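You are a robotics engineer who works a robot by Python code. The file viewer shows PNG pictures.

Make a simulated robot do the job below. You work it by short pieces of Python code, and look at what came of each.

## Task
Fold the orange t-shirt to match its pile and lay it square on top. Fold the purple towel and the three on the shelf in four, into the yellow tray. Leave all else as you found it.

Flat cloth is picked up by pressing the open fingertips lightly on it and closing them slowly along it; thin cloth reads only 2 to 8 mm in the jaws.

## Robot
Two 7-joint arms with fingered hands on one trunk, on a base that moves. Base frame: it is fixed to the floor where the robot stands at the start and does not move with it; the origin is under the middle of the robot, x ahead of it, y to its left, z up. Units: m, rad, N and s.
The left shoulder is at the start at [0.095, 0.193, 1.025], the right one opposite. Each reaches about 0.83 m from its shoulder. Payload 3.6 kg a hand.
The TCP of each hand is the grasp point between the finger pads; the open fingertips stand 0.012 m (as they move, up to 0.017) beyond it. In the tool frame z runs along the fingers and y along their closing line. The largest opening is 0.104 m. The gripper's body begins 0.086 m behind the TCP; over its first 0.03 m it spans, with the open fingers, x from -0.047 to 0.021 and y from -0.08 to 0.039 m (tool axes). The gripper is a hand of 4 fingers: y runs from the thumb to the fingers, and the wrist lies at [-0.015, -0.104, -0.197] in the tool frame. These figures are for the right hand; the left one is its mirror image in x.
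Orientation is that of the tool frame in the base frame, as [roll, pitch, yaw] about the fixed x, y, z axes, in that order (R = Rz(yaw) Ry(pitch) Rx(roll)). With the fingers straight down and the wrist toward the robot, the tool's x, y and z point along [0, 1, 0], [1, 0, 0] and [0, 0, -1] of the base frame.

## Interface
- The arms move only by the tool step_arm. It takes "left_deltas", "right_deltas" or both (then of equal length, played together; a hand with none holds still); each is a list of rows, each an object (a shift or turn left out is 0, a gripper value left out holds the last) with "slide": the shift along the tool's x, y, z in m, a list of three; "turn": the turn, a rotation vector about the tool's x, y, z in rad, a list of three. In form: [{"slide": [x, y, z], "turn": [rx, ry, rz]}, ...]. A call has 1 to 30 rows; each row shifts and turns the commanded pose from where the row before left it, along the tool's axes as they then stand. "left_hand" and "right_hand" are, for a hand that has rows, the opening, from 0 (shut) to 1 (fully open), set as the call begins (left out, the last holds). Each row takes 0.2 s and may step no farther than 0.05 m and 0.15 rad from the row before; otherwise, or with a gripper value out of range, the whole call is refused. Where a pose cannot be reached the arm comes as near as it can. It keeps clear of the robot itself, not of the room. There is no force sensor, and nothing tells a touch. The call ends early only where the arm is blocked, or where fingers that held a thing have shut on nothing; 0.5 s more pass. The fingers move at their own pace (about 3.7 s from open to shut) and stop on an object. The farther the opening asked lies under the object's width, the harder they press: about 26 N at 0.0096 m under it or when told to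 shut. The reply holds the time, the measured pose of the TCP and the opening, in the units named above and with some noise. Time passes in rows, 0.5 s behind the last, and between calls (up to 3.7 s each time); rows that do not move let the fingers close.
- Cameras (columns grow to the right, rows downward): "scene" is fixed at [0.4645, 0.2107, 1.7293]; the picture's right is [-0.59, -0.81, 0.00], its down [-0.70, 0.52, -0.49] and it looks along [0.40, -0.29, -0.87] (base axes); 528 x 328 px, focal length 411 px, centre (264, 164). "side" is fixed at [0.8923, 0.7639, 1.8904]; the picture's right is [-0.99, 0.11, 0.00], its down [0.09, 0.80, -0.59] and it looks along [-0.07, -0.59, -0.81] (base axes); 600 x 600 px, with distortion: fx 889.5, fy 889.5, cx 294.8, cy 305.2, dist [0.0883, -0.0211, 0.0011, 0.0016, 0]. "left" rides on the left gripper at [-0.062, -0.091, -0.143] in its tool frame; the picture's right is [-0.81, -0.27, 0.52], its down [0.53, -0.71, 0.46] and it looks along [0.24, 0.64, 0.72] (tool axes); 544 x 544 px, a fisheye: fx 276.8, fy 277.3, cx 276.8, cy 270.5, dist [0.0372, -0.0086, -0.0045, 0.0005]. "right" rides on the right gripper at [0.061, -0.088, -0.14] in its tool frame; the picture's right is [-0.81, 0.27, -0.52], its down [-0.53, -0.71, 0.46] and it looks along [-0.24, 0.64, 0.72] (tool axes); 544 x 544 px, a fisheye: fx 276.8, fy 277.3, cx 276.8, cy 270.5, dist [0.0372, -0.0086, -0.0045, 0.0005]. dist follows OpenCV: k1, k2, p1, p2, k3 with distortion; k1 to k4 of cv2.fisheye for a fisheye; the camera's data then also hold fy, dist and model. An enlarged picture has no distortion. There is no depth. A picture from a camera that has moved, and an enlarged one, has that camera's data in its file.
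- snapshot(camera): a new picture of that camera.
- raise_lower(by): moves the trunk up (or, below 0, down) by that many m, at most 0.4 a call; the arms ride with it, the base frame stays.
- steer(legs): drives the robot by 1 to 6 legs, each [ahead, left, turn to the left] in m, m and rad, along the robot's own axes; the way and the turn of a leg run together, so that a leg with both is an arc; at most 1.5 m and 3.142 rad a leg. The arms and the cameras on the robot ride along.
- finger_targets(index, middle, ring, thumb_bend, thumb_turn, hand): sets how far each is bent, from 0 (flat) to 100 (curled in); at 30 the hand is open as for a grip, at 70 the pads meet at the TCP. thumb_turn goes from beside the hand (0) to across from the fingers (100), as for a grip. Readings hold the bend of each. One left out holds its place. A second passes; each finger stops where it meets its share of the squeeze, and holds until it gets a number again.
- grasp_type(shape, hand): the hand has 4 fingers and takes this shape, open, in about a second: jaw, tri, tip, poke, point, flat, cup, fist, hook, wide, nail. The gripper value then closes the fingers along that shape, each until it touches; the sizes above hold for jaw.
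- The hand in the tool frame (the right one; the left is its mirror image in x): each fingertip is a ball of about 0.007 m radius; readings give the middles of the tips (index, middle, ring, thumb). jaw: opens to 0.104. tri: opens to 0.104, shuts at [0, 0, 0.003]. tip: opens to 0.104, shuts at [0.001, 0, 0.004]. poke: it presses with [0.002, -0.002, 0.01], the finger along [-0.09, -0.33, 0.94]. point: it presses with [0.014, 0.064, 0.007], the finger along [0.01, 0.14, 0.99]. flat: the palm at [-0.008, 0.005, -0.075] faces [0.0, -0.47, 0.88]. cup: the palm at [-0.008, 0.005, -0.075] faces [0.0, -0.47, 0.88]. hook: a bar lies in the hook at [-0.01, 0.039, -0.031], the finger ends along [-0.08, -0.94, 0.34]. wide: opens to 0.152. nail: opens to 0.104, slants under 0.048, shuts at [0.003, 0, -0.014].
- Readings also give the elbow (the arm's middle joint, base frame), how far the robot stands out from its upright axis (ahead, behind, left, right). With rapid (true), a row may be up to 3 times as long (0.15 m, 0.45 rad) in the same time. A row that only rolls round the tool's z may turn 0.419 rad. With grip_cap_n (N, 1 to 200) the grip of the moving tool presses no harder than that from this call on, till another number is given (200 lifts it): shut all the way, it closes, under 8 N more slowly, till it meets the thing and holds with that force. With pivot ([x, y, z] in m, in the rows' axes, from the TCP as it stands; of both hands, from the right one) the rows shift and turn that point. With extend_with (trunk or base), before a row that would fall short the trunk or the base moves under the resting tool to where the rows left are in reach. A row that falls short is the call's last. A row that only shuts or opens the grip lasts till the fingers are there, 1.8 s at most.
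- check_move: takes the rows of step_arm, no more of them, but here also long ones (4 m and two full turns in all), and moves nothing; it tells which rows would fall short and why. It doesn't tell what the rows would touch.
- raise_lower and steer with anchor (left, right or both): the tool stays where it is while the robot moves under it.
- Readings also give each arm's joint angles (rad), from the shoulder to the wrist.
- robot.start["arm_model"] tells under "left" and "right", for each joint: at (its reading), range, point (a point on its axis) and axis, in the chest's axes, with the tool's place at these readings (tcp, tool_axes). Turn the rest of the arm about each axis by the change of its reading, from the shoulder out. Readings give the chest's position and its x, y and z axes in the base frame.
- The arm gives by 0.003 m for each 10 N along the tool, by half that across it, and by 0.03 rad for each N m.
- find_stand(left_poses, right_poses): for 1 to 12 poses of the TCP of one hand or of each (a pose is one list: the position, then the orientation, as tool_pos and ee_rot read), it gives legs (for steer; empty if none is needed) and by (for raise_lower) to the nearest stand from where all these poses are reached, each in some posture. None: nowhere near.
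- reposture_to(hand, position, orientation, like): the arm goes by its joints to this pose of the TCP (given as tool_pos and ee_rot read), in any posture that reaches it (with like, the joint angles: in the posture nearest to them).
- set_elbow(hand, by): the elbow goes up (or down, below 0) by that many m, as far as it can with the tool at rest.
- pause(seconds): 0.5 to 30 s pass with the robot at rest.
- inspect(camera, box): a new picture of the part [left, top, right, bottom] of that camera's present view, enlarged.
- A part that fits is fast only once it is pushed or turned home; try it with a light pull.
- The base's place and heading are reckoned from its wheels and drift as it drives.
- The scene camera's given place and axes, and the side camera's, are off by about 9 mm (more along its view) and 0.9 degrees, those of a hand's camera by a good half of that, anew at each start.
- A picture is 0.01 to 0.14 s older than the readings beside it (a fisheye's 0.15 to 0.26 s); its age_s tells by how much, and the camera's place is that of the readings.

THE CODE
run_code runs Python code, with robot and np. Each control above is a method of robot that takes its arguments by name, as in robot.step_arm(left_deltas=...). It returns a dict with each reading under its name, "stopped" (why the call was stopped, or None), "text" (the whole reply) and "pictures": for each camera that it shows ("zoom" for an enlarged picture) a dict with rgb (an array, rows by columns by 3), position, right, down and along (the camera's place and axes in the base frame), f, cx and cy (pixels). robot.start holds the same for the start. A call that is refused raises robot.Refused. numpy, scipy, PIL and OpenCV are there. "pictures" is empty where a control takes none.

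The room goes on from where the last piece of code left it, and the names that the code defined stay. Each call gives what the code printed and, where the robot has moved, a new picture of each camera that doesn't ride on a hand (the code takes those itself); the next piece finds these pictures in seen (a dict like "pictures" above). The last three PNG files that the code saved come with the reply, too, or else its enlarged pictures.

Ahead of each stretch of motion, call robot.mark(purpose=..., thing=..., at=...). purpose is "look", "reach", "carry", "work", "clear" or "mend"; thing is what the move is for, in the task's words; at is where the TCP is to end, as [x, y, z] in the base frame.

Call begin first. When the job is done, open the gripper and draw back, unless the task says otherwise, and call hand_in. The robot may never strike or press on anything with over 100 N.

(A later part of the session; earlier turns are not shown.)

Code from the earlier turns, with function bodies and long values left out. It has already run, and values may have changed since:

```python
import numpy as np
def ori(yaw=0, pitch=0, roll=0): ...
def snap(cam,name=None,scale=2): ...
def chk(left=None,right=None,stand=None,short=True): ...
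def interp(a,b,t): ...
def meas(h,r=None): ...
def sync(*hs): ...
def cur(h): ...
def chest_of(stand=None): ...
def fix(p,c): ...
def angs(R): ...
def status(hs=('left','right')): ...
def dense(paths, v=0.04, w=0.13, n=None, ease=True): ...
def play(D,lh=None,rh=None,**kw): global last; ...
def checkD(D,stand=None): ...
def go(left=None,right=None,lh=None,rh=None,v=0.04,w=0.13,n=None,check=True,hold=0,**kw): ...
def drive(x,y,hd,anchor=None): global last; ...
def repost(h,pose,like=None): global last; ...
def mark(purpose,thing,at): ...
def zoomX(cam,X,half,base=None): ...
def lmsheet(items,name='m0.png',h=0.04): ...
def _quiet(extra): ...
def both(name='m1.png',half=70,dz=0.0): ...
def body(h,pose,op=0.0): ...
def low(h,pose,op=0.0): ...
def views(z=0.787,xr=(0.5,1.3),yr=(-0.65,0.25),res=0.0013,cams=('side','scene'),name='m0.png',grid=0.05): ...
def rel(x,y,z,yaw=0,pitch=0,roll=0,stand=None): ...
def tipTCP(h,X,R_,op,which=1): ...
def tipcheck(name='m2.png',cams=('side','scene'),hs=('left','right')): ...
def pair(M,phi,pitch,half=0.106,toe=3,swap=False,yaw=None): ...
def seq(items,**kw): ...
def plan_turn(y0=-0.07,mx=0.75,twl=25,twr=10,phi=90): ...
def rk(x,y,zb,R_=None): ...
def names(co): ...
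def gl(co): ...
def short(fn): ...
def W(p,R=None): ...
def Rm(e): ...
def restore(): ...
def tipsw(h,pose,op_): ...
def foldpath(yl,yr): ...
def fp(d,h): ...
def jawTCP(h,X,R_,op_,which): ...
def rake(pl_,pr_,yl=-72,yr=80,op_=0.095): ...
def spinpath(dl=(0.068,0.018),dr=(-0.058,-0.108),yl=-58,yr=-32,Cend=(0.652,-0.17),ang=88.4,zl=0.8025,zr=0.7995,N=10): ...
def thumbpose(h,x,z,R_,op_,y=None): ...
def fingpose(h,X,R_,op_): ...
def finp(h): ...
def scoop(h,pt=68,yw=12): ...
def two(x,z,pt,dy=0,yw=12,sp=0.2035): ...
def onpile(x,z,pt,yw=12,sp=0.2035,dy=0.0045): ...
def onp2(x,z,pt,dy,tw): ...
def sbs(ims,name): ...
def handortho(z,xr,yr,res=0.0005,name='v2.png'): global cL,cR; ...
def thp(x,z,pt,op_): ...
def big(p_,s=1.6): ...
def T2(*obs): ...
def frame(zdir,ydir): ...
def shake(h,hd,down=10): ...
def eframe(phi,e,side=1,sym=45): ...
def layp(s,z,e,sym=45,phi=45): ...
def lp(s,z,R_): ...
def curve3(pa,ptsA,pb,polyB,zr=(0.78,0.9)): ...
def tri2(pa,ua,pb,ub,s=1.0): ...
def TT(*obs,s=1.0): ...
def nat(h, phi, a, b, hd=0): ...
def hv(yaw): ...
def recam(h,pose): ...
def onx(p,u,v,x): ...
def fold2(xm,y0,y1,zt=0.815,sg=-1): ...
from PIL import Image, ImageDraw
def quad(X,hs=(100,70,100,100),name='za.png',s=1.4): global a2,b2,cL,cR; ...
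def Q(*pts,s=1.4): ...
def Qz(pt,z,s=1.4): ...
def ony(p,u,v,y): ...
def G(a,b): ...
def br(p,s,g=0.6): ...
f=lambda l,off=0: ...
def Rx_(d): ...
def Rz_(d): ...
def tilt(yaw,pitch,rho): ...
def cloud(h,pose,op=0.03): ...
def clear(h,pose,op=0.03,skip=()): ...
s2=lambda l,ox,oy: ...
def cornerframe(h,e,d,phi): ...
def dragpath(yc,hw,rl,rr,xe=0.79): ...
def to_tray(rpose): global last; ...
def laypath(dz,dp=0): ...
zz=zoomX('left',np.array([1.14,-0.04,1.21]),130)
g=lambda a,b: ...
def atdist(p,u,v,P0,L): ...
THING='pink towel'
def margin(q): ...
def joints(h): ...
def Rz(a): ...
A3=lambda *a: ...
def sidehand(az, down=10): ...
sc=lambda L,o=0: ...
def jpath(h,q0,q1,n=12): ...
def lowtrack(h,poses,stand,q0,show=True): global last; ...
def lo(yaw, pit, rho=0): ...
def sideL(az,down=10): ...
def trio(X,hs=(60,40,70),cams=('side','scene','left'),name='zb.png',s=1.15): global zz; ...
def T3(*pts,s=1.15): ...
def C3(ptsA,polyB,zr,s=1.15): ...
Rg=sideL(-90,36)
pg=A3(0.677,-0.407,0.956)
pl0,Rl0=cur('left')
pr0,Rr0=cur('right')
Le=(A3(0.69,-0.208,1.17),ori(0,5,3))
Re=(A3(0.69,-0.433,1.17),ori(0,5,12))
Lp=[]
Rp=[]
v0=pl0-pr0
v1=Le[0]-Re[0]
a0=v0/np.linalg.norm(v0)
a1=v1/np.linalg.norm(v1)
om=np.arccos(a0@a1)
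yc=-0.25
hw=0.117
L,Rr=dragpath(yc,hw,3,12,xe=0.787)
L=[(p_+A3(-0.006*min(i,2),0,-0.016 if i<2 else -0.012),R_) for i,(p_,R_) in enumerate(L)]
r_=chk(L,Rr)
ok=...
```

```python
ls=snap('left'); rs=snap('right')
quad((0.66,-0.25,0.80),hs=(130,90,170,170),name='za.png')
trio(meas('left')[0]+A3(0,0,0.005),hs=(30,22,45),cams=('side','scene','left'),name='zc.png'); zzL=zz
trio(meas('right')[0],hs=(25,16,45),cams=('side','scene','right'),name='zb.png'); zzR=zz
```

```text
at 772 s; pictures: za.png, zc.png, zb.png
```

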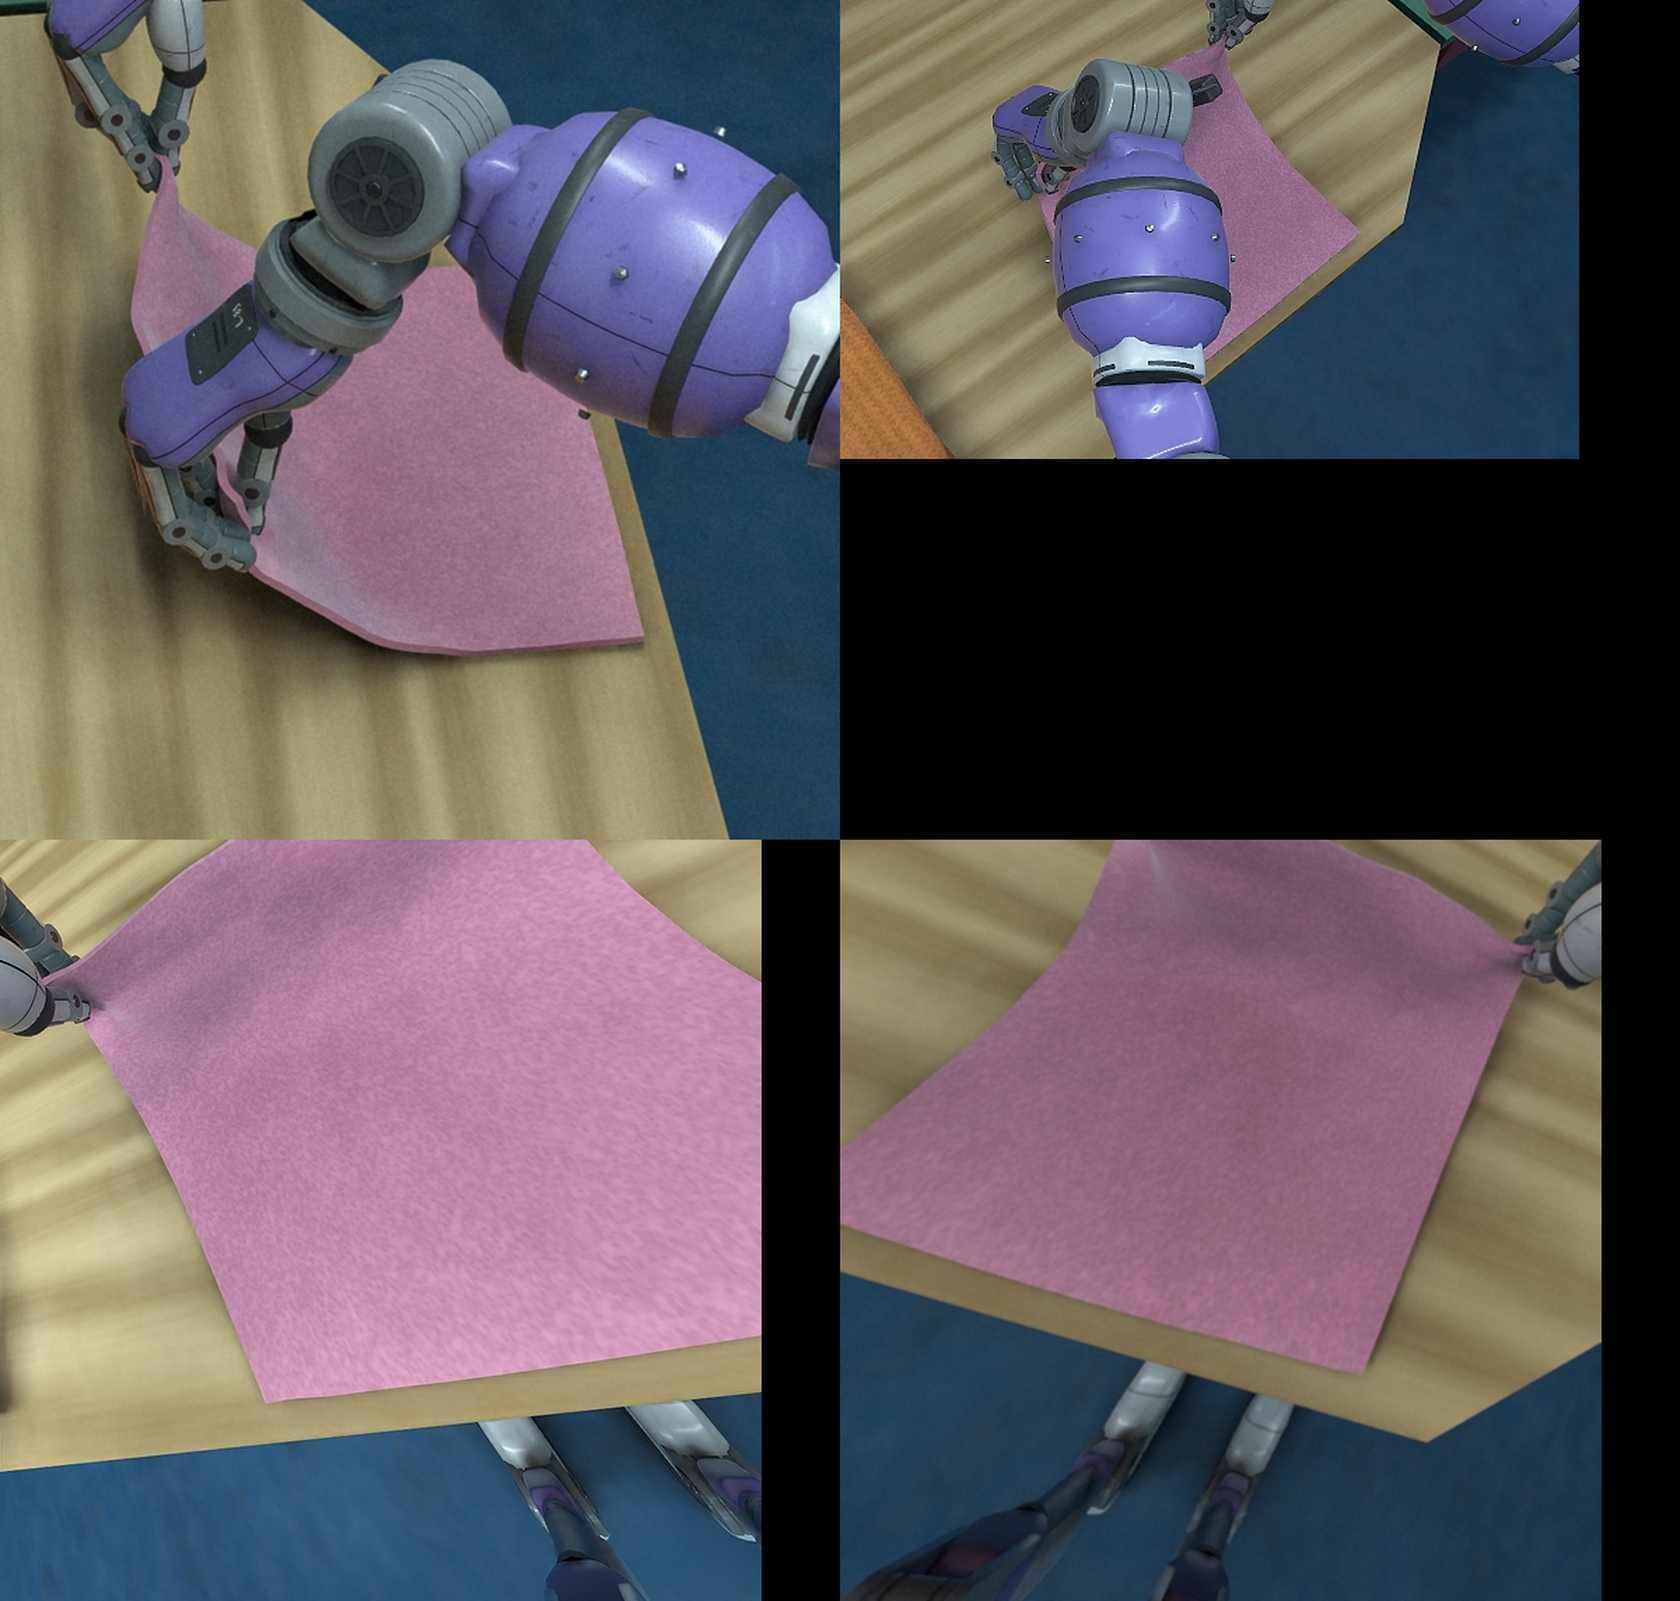

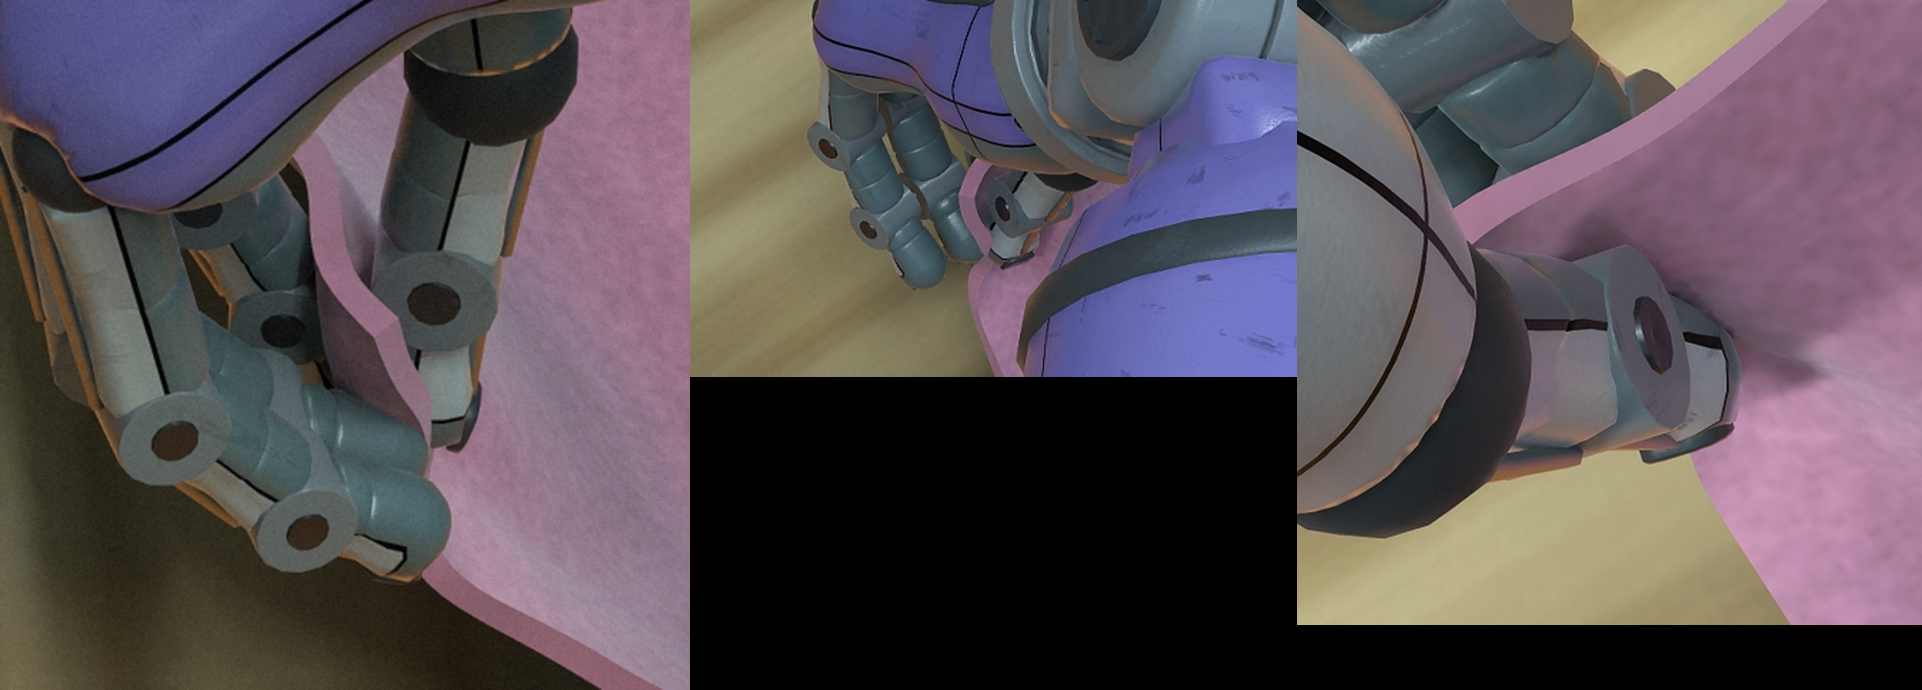

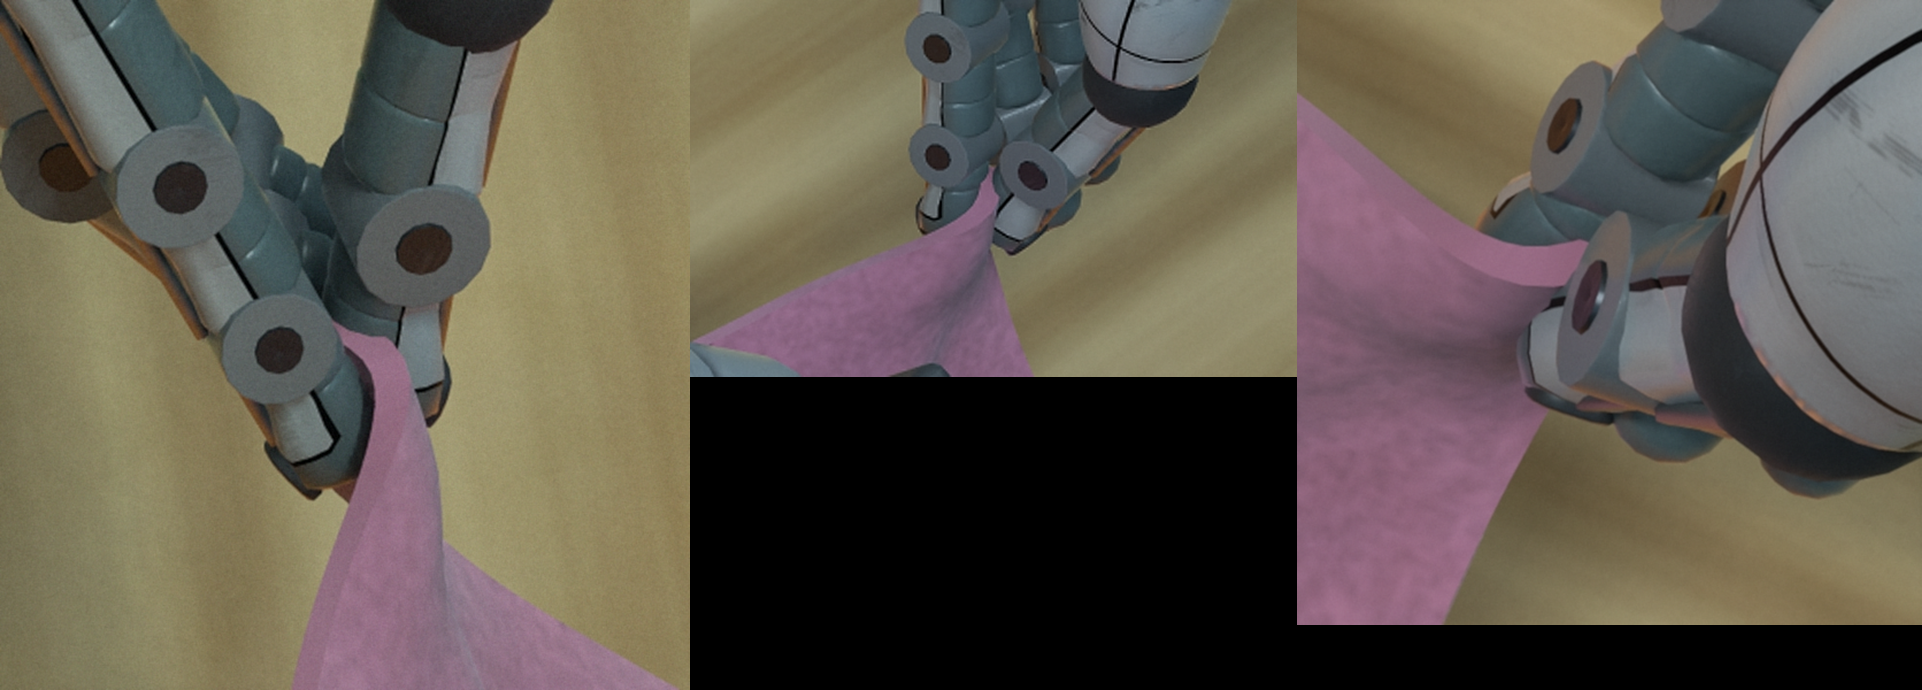

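```python
print('NL',Qz((643,637),0.788),Qz((265,1402),0.788)); print('NR',Qz((1360,232),0.788),Qz((1362,1374),0.788))
print('left side',Qz((480,650),0.788),Qz((190,1210),0.788),'right side',Qz((1285,157),0.788),Qz((1430,1200),0.788))
zz=zzL; c_=T3((387,328),(972,168)); pl,Rl=meas('left'); print(np.round(Rl.T@(c_-pl),4))
zz=zzR; c_=T3((335,322),(990,168)); pr,Rr_=meas('right'); print(np.round(Rr_.T@(c_-pr),4))
```

```text
NL [ 0.5726 -0.1059  0.788 ] [ 0.5755 -0.1052  0.788 ]
NR [ 0.5748 -0.3736  0.788 ] [ 0.5779 -0.3728  0.788 ]
left side [ 0.6536 -0.106   0.788 ] [ 0.6515 -0.1094  0.788 ] right side [ 0.6781 -0.375   0.788 ] [ 0.6485 -0.3725  0.788 ]
(array([ 0.7752, -0.1219,  0.8974]), array([3.7, 3.7]))
[ 0.0118 -0.0043 -0.0238]
(array([ 0.7885, -0.3633,  0.8921]), array([0.3, 0.3]))
[ 0.0039  0.0007 -0.0072]
at 772 s; pictures: none, as the robot has not moved
```

```python
AB=[(10,10),(30,23),(55,40),(75,50),(88,56)]
Lxz=[(0.745,0.878),(0.69,0.880),(0.642,0.862),(0.610,0.835),(0.607,0.807)]
Rxz=[(0.748,0.892),(0.683,0.894),(0.628,0.873),(0.594,0.840),(0.591,0.807)]
Ly=[-0.129,-0.126,-0.124,-0.123,-0.123]; Ry_=[-0.367,-0.368,-0.368,-0.368,-0.368]
L=[(A3(x,y,z),nat('left',0,a,b)) for (x,z),y,(a,b) in zip(Lxz,Ly,AB)]
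Rr=[(A3(x,y,z),nat('right',12,a,b)) for (x,z),y,(a,b) in zip(Rxz,Ry_,AB)]
r_=chk(L,Rr); print(r_, clear('left',L[-1],0.0), clear('right',Rr[-1],0.0))
if r_.startswith('every'):
    mark('work',THING,[0.60,-0.245,0.807])
    ok=go(left=L,right=Rr,v=0.022); status()
    ls=snap('left'); rs=snap('right')
    quad((0.64,-0.24,0.80),hs=(110,80,150,150),name='za.png')
```

```text
every row is in reach {'table': (np.float64(0.012), 'thumb')} {'table': (np.float64(0.012), 'thumb')}
t 774.6 stopped None stand [ 0.082 -0.246 -0.115] trunk [-0.352, 0.184]
  left [ 0.6069 -0.1233  0.8061] [ 0.2 32.  -0. ] err [-0.1 -0.3 -0.9] open 0.0 bend [68.0, 71.0, 72.0, 70.0, 100.0] tipz [0.7982 0.7965 0.7989 0.7943] q [ 1.41  0.87 -1.53  2.19 -0.32 -1.34  1.62] elb [0.33 0.16 0.97]
  right [ 0.5913 -0.3669  0.8065] [11.6 32.2  0.8] err [ 0.3  1.1 -0.5] open 0.0 bend [68.0, 73.0, 72.0, 70.0, 100.0] tipz [0.7979 0.7957 0.7978 0.7951] q [ 0.85  0.87 -0.89  2.23 -0.28 -0.93  1.18] elb [ 0.24 -0.66  0.92]
at 775 s; pictures: scene, side, za.png
```

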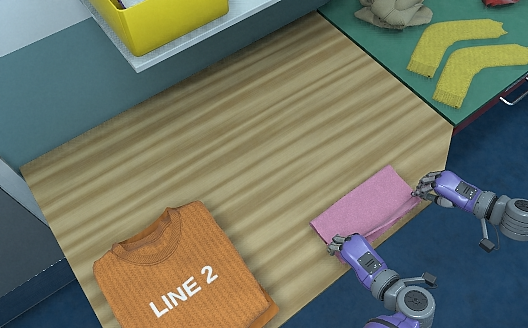

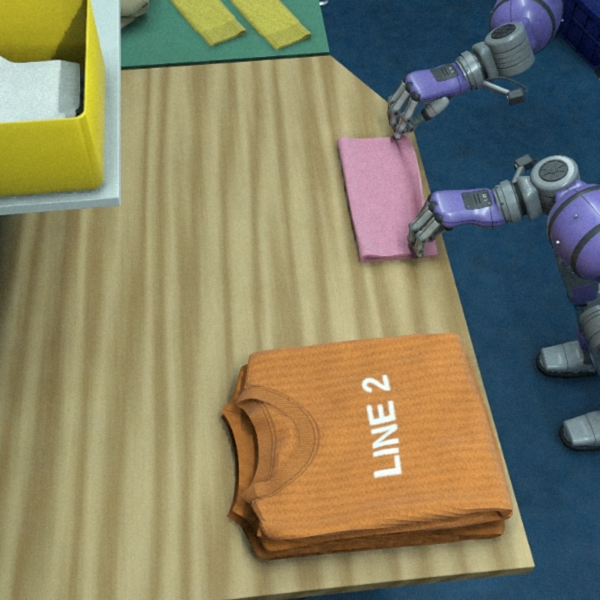

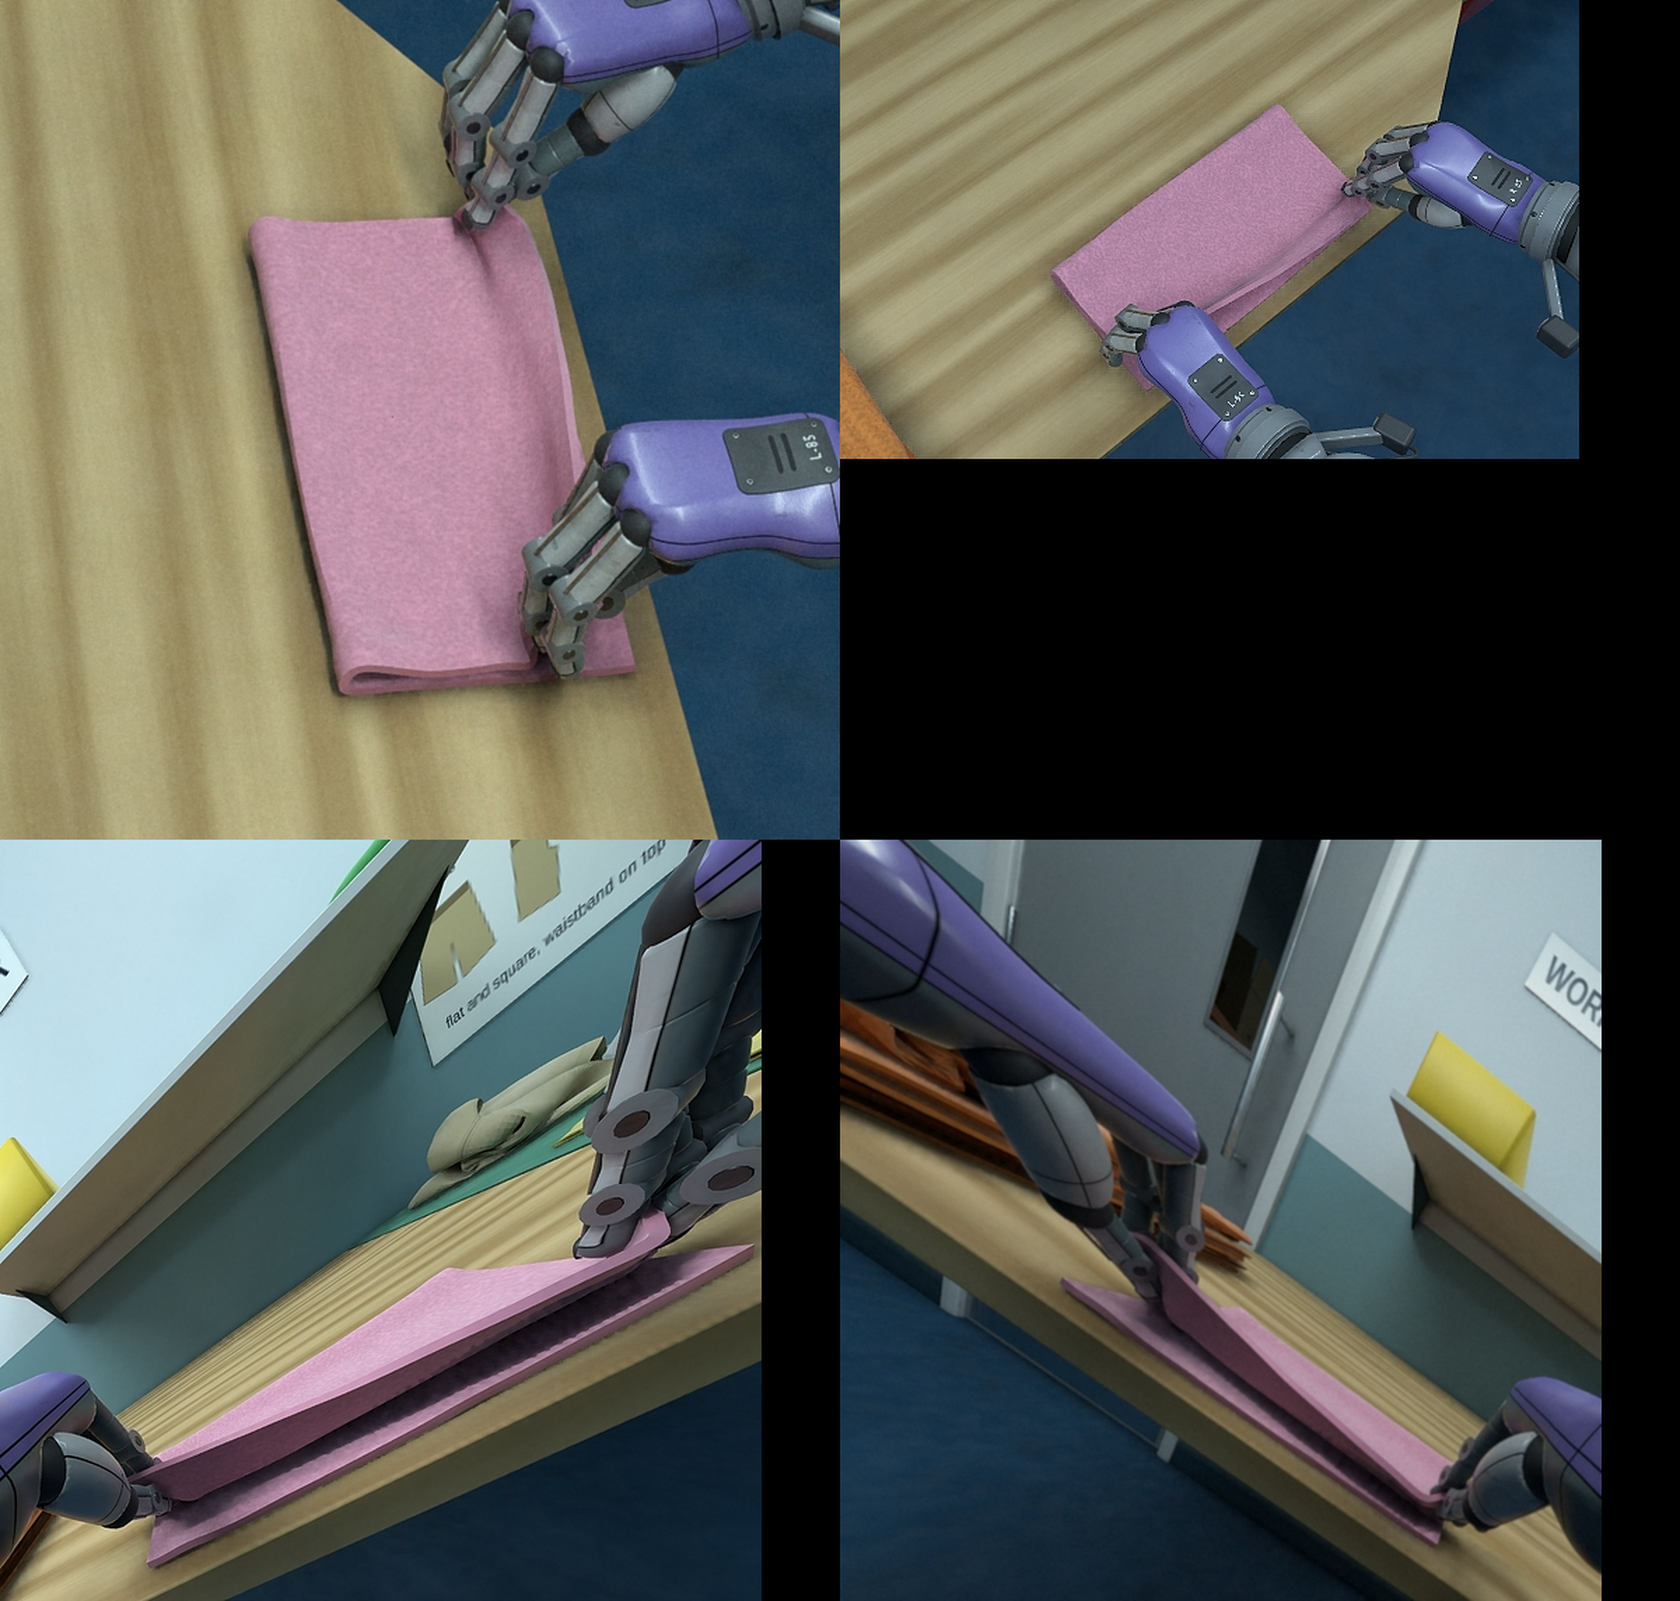

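```python
pl,Rl=cur('left'); pr,Rr_=cur('right')
mark('clear',THING,[float(x) for x in pl+A3(-0.045,0,0.035)])
ok=go(left=[(pl+A3(-0.004,0,0.008),Rl)],right=[(pr+A3(-0.004,0,0.008),Rr_)],lh=0.33,rh=0.33,n=5)
ok=go(left=[(pl+A3(-0.03,0.003,0.016),Rl),(pl+A3(-0.05,0.005,0.045),ori(-10,26,0))],right=[(pr+A3(-0.022,-0.008,0.018),Rr_),(pr+A3(-0.03,-0.035,0.055),ori(12,26,0))],v=0.02)
mark('reach',THING,[0.64,-0.24,0.797])
L=[(A3(0.585,-0.15,0.88),ori(-45,14,0)),(A3(0.64,-0.238,0.865),ori(-89.5,1,0))]
Rr=[(A3(0.57,-0.45,0.90),ori(15,20,0)),(A3(0.58,-0.50,0.94),ori(20,15,0))]
r_=chk(L,Rr); print(r_)
if r_.startswith('every'):
    ok=go(left=L,right=Rr,lh=0.48,v=0.035); status()
    ls=snap('left'); rs=snap('right')
    quad((0.64,-0.24,0.80),hs=(100,70,170,150),name='za.png')
```

```text
every row is in reach
t 780.8 stopped None stand [ 0.082 -0.246 -0.115] trunk [-0.352, 0.184]
  left [ 0.6403 -0.2378  0.8638] [-89.5   1.    0.1] err [ 0.3  0.2 -1.2] open 0.0493 bend [51.0, 51.0, 51.0, 52.0, 100.0] tipz [0.8532 0.8534 0.8563 0.8536] q [ 2.04  0.51 -1.62  1.38  2.   -0.98 -0.86] elb [0.45 0.07 1.09]
  right [ 0.5805 -0.4997  0.9388] [20.1 14.9  0.1] err [ 0.5  0.3 -1.2] open 0.0342 bend [57.0, 57.0, 57.0, 57.0, 100.0] tipz [0.9347 0.9337 0.9382 0.9225] q [ 1.23  1.43 -0.68  2.26  1.04 -0.84  0.58] elb [ 0.22 -0.75  1.08]
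at 781 s; pictures: scene, side, za.png
```

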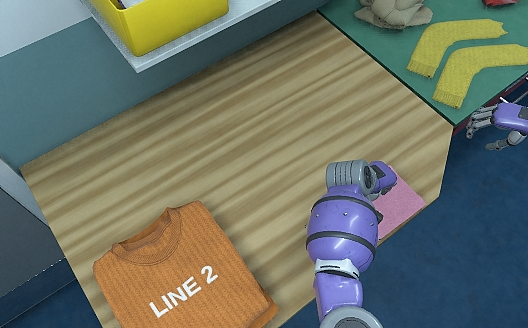

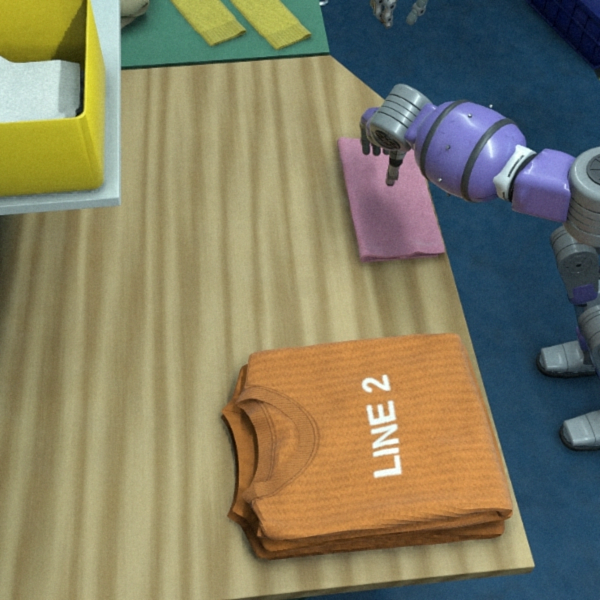

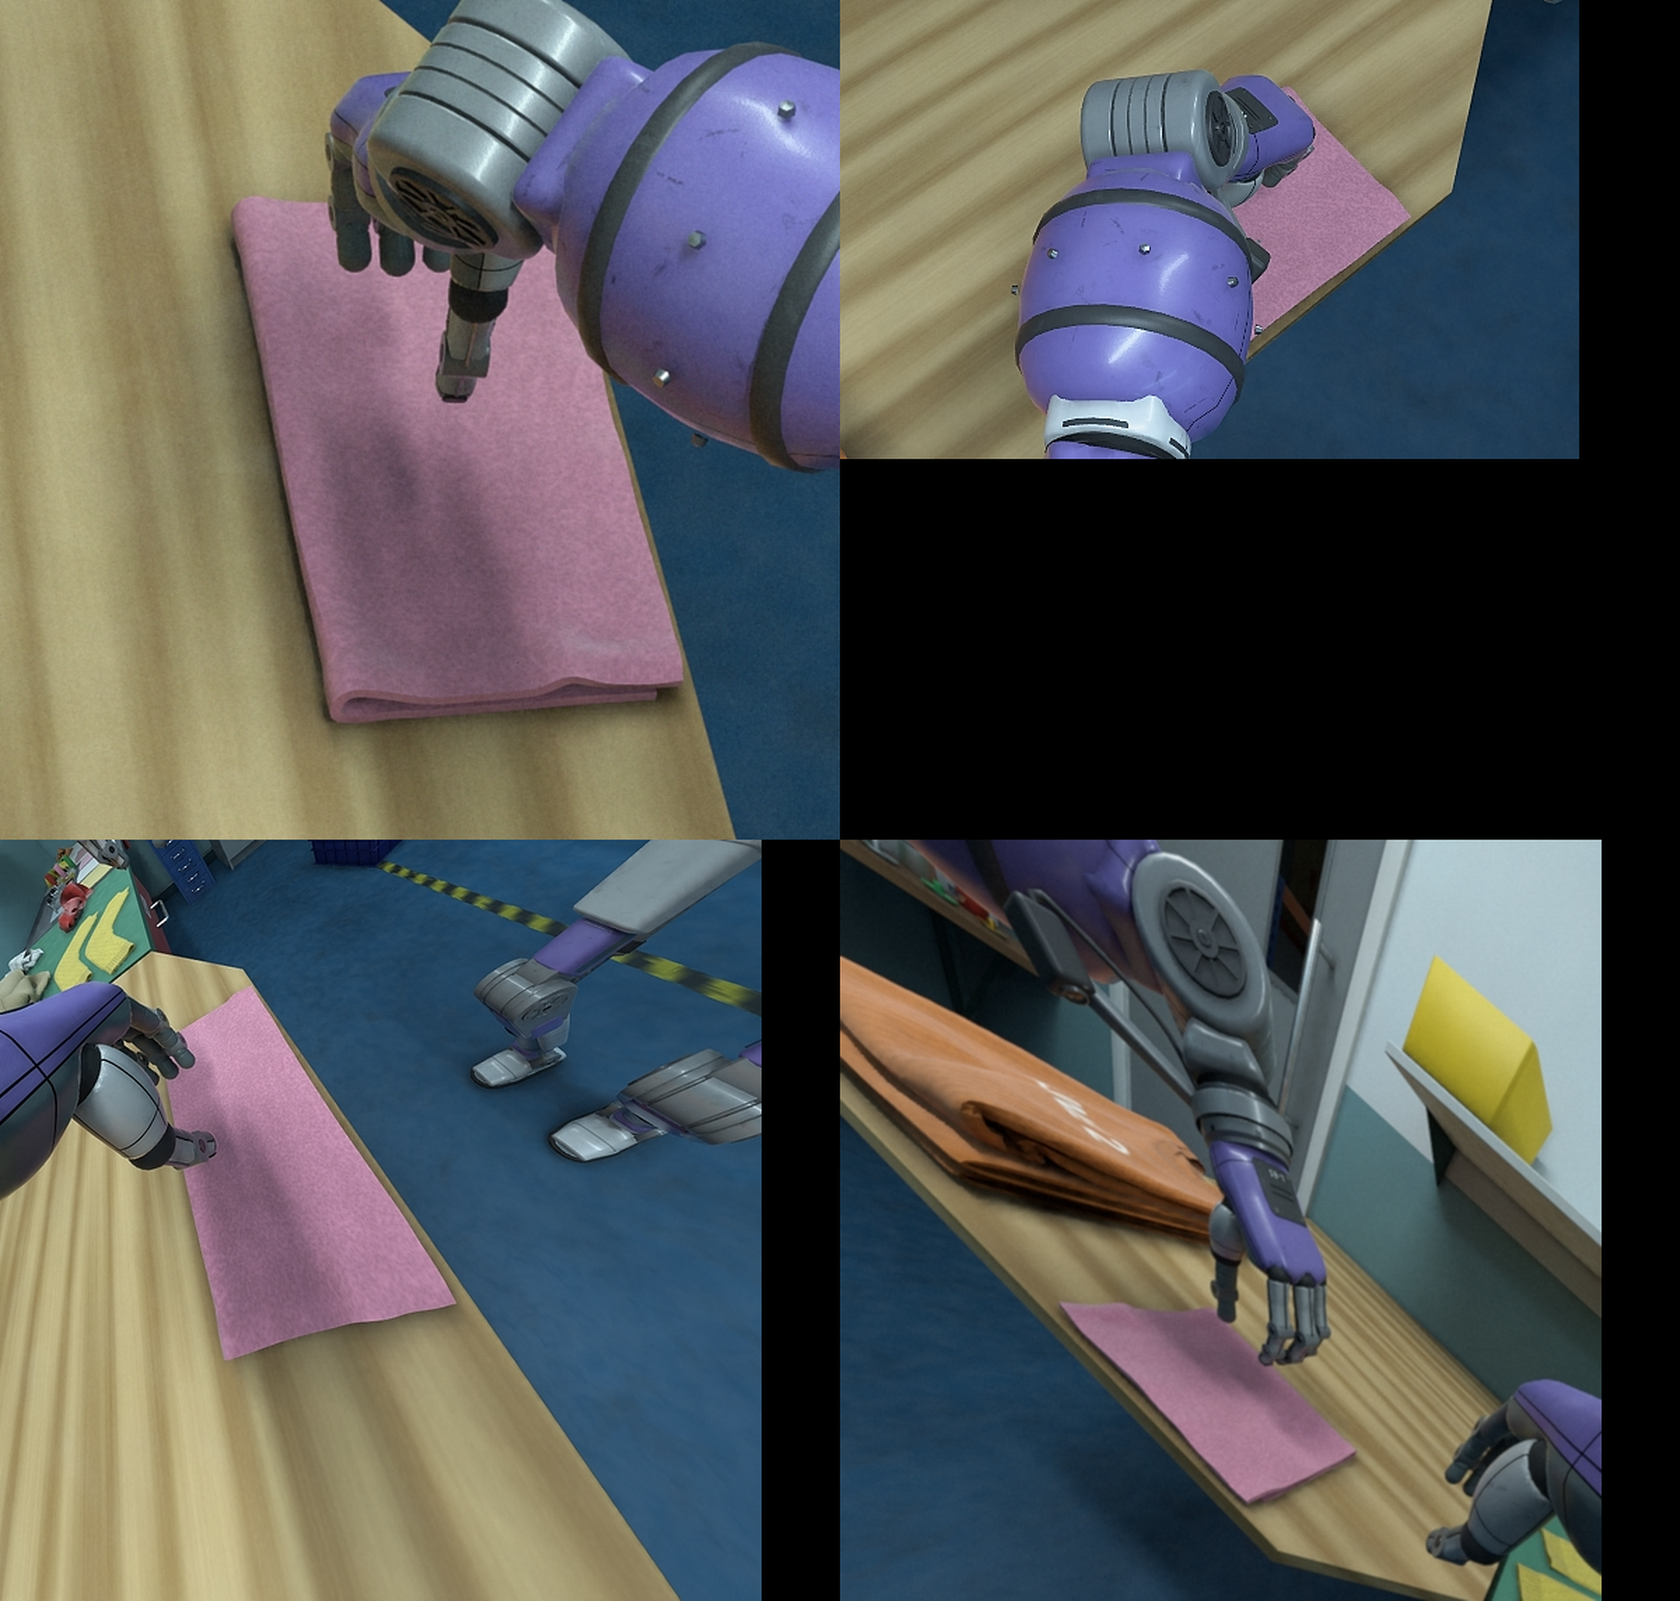

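```python
cs=[Qz((682,681),0.795),Qz((455,1303),0.795),Qz((1410,215),0.795),Qz((1247,1500),0.793),Qz((331,705),0.793),Qz((226,1360),0.793),Qz((235,203),0.795),Qz((1356,1452),0.793)]
for c_ in cs: print(c_)
```

```text
[ 0.5635 -0.1039  0.795 ]
[ 0.5682 -0.1051  0.795 ]
[ 0.5612 -0.3702  0.795 ]
[ 0.5616 -0.3675  0.793 ]
[ 0.6963 -0.1076  0.793 ]
[ 0.7013 -0.1063  0.793 ]
[ 0.6969 -0.3759  0.795 ]
[ 0.697 -0.372  0.793]
at 781 s; pictures: none, as the robot has not moved
```

```python
Rc=ori(-89.5,1,0); pc=A3(0.632,-0.2385,0.7968)
mark('reach',THING,[float(x) for x in pc])
ok=go(left=[(pc+A3(0,0,0.015),Rc),(pc,Rc)],v=0.02); status(['left'])
mark('work',THING,[0.632,-0.2385,0.95])
ok=go(left=[(pc,Rc)],lh=0.0,n=9,hold=2); status(['left'])
ok=go(left=[(pc+A3(0,0,0.03),Rc),(A3(0.632,-0.2385,0.95),Rc)],v=0.02); status(['left'])
ls=snap('left'); rs=snap('right')
quad((0.632,-0.24,0.88),hs=(80,60,130,90),name='za.png')
```

```text
t 782.0 stopped None stand [ 0.082 -0.246 -0.115] trunk [-0.352, 0.184]
  left [ 0.6328 -0.239   0.7973] [-89.4   1.    0.2] err [ 0.8 -0.5  0.5] open 0.0493 bend [51.0, 51.0, 51.0, 52.0, 100.0] tipz [0.7867 0.7869 0.7899 0.7871] q [ 1.92  0.49 -1.66  1.35  1.96 -0.88 -0.92] elb [0.44 0.07 1.06]
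t 786.8 stopped None stand [ 0.082 -0.246 -0.115] trunk [-0.352, 0.184]
  left [ 0.6332 -0.2386  0.7983] [-89.4   1.    0.3] err [ 1.2 -0.1  1.5] open 0.0 bend [70.0, 71.0, 71.0, 67.0, 100.0] tipz [0.7866 0.7875 0.791  0.787 ] q [ 1.92  0.49 -1.66  1.35  1.96 -0.88 -0.92] elb [0.44 0.07 1.06]
t 789.0 stopped None stand [ 0.082 -0.246 -0.115] trunk [-0.352, 0.184]
  left [ 0.6323 -0.2379  0.9485] [-89.4   0.9   0.2] err [ 0.3  0.6 -1.5] open 0.0 bend [70.0, 71.0, 71.0, 67.0, 100.0] tipz [0.9368 0.9377 0.9412 0.9371] q [ 2.18  0.54 -1.58  1.44  2.05 -1.08 -0.76] elb [0.44 0.08 1.14]
at 790 s; pictures: scene, side, za.png
```

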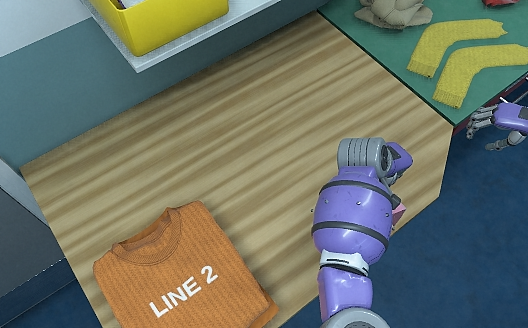

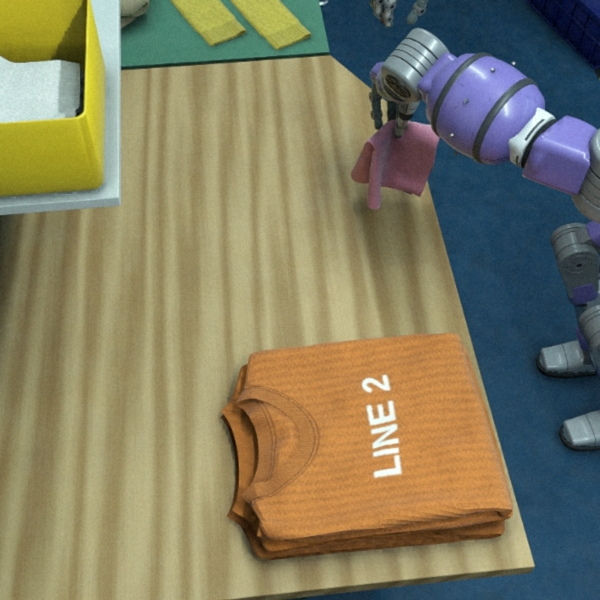

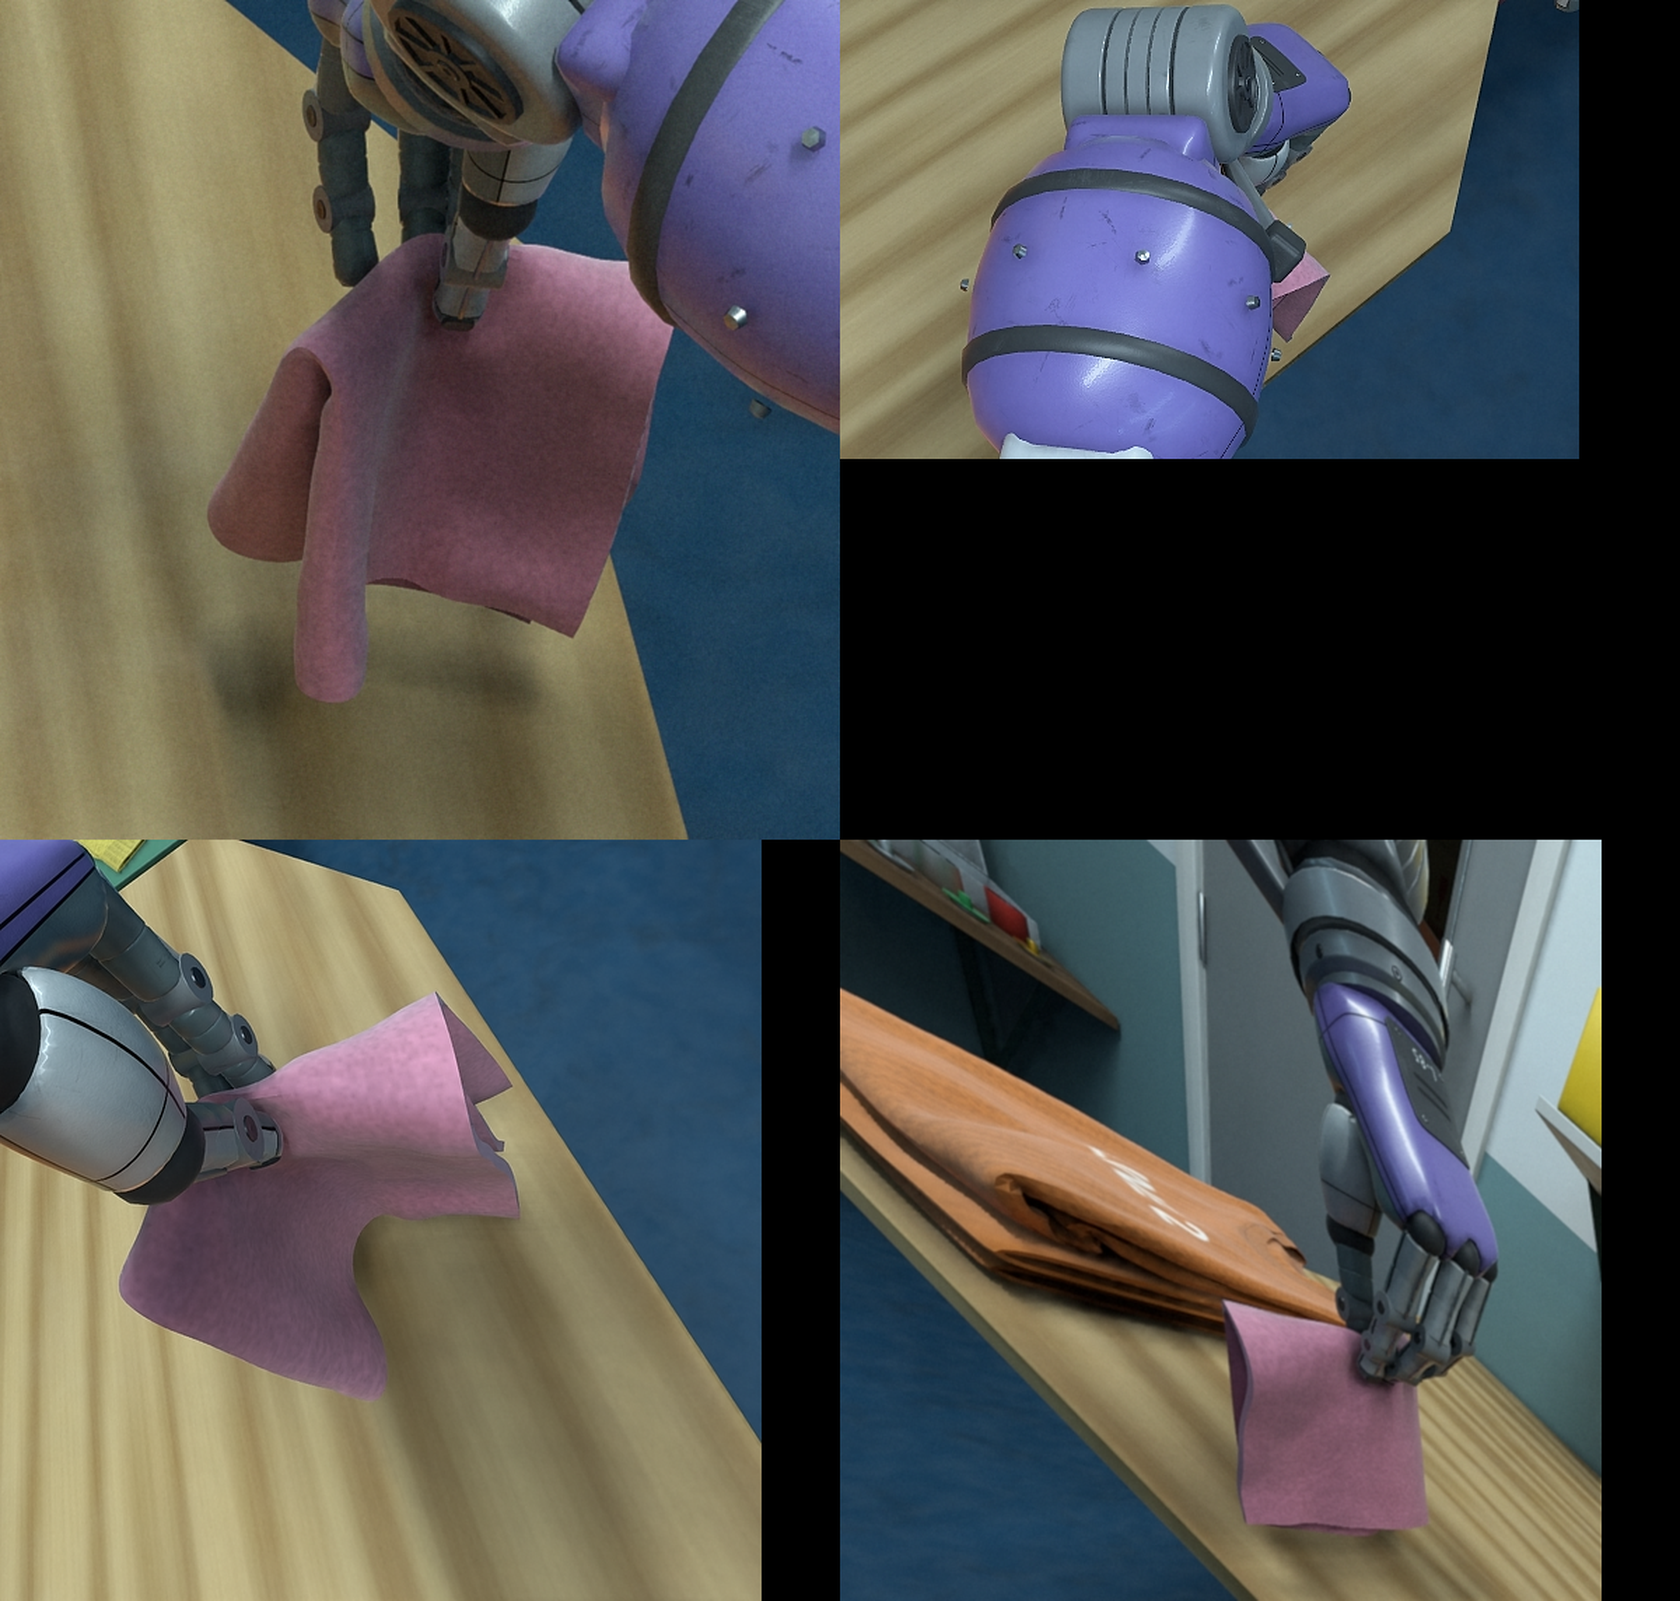

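```python
trio(A3(0.65,-0.23,0.88),hs=(65,100,55),cams=('side','left','right'),name='zb.png')
import os; print(sorted(os.listdir('.'))[:80])
```

```text
['.link', '.mark', '.new', '.shown', 'green.png', 'grey.png', 'l.png', 'left0.png', 'lib1.py', 'lib2.py', 'lib3.py', 'm0.png', 'm1.png', 'm2.png', 'now.json', 'o.png', 'o1.png', 'o2.png', 'o3.png', 'pics', 'pink.png', 'printed.txt', 'r.png', 'right0.png', 's1.png', 's2.png', 'scene.png', 'side.png', 'v.png', 'v2.png', 'z1.png', 'z2.png', 'z3.png', 'za.png', 'zb.png', 'zc.png']
at 791 s; pictures: zb.png
```

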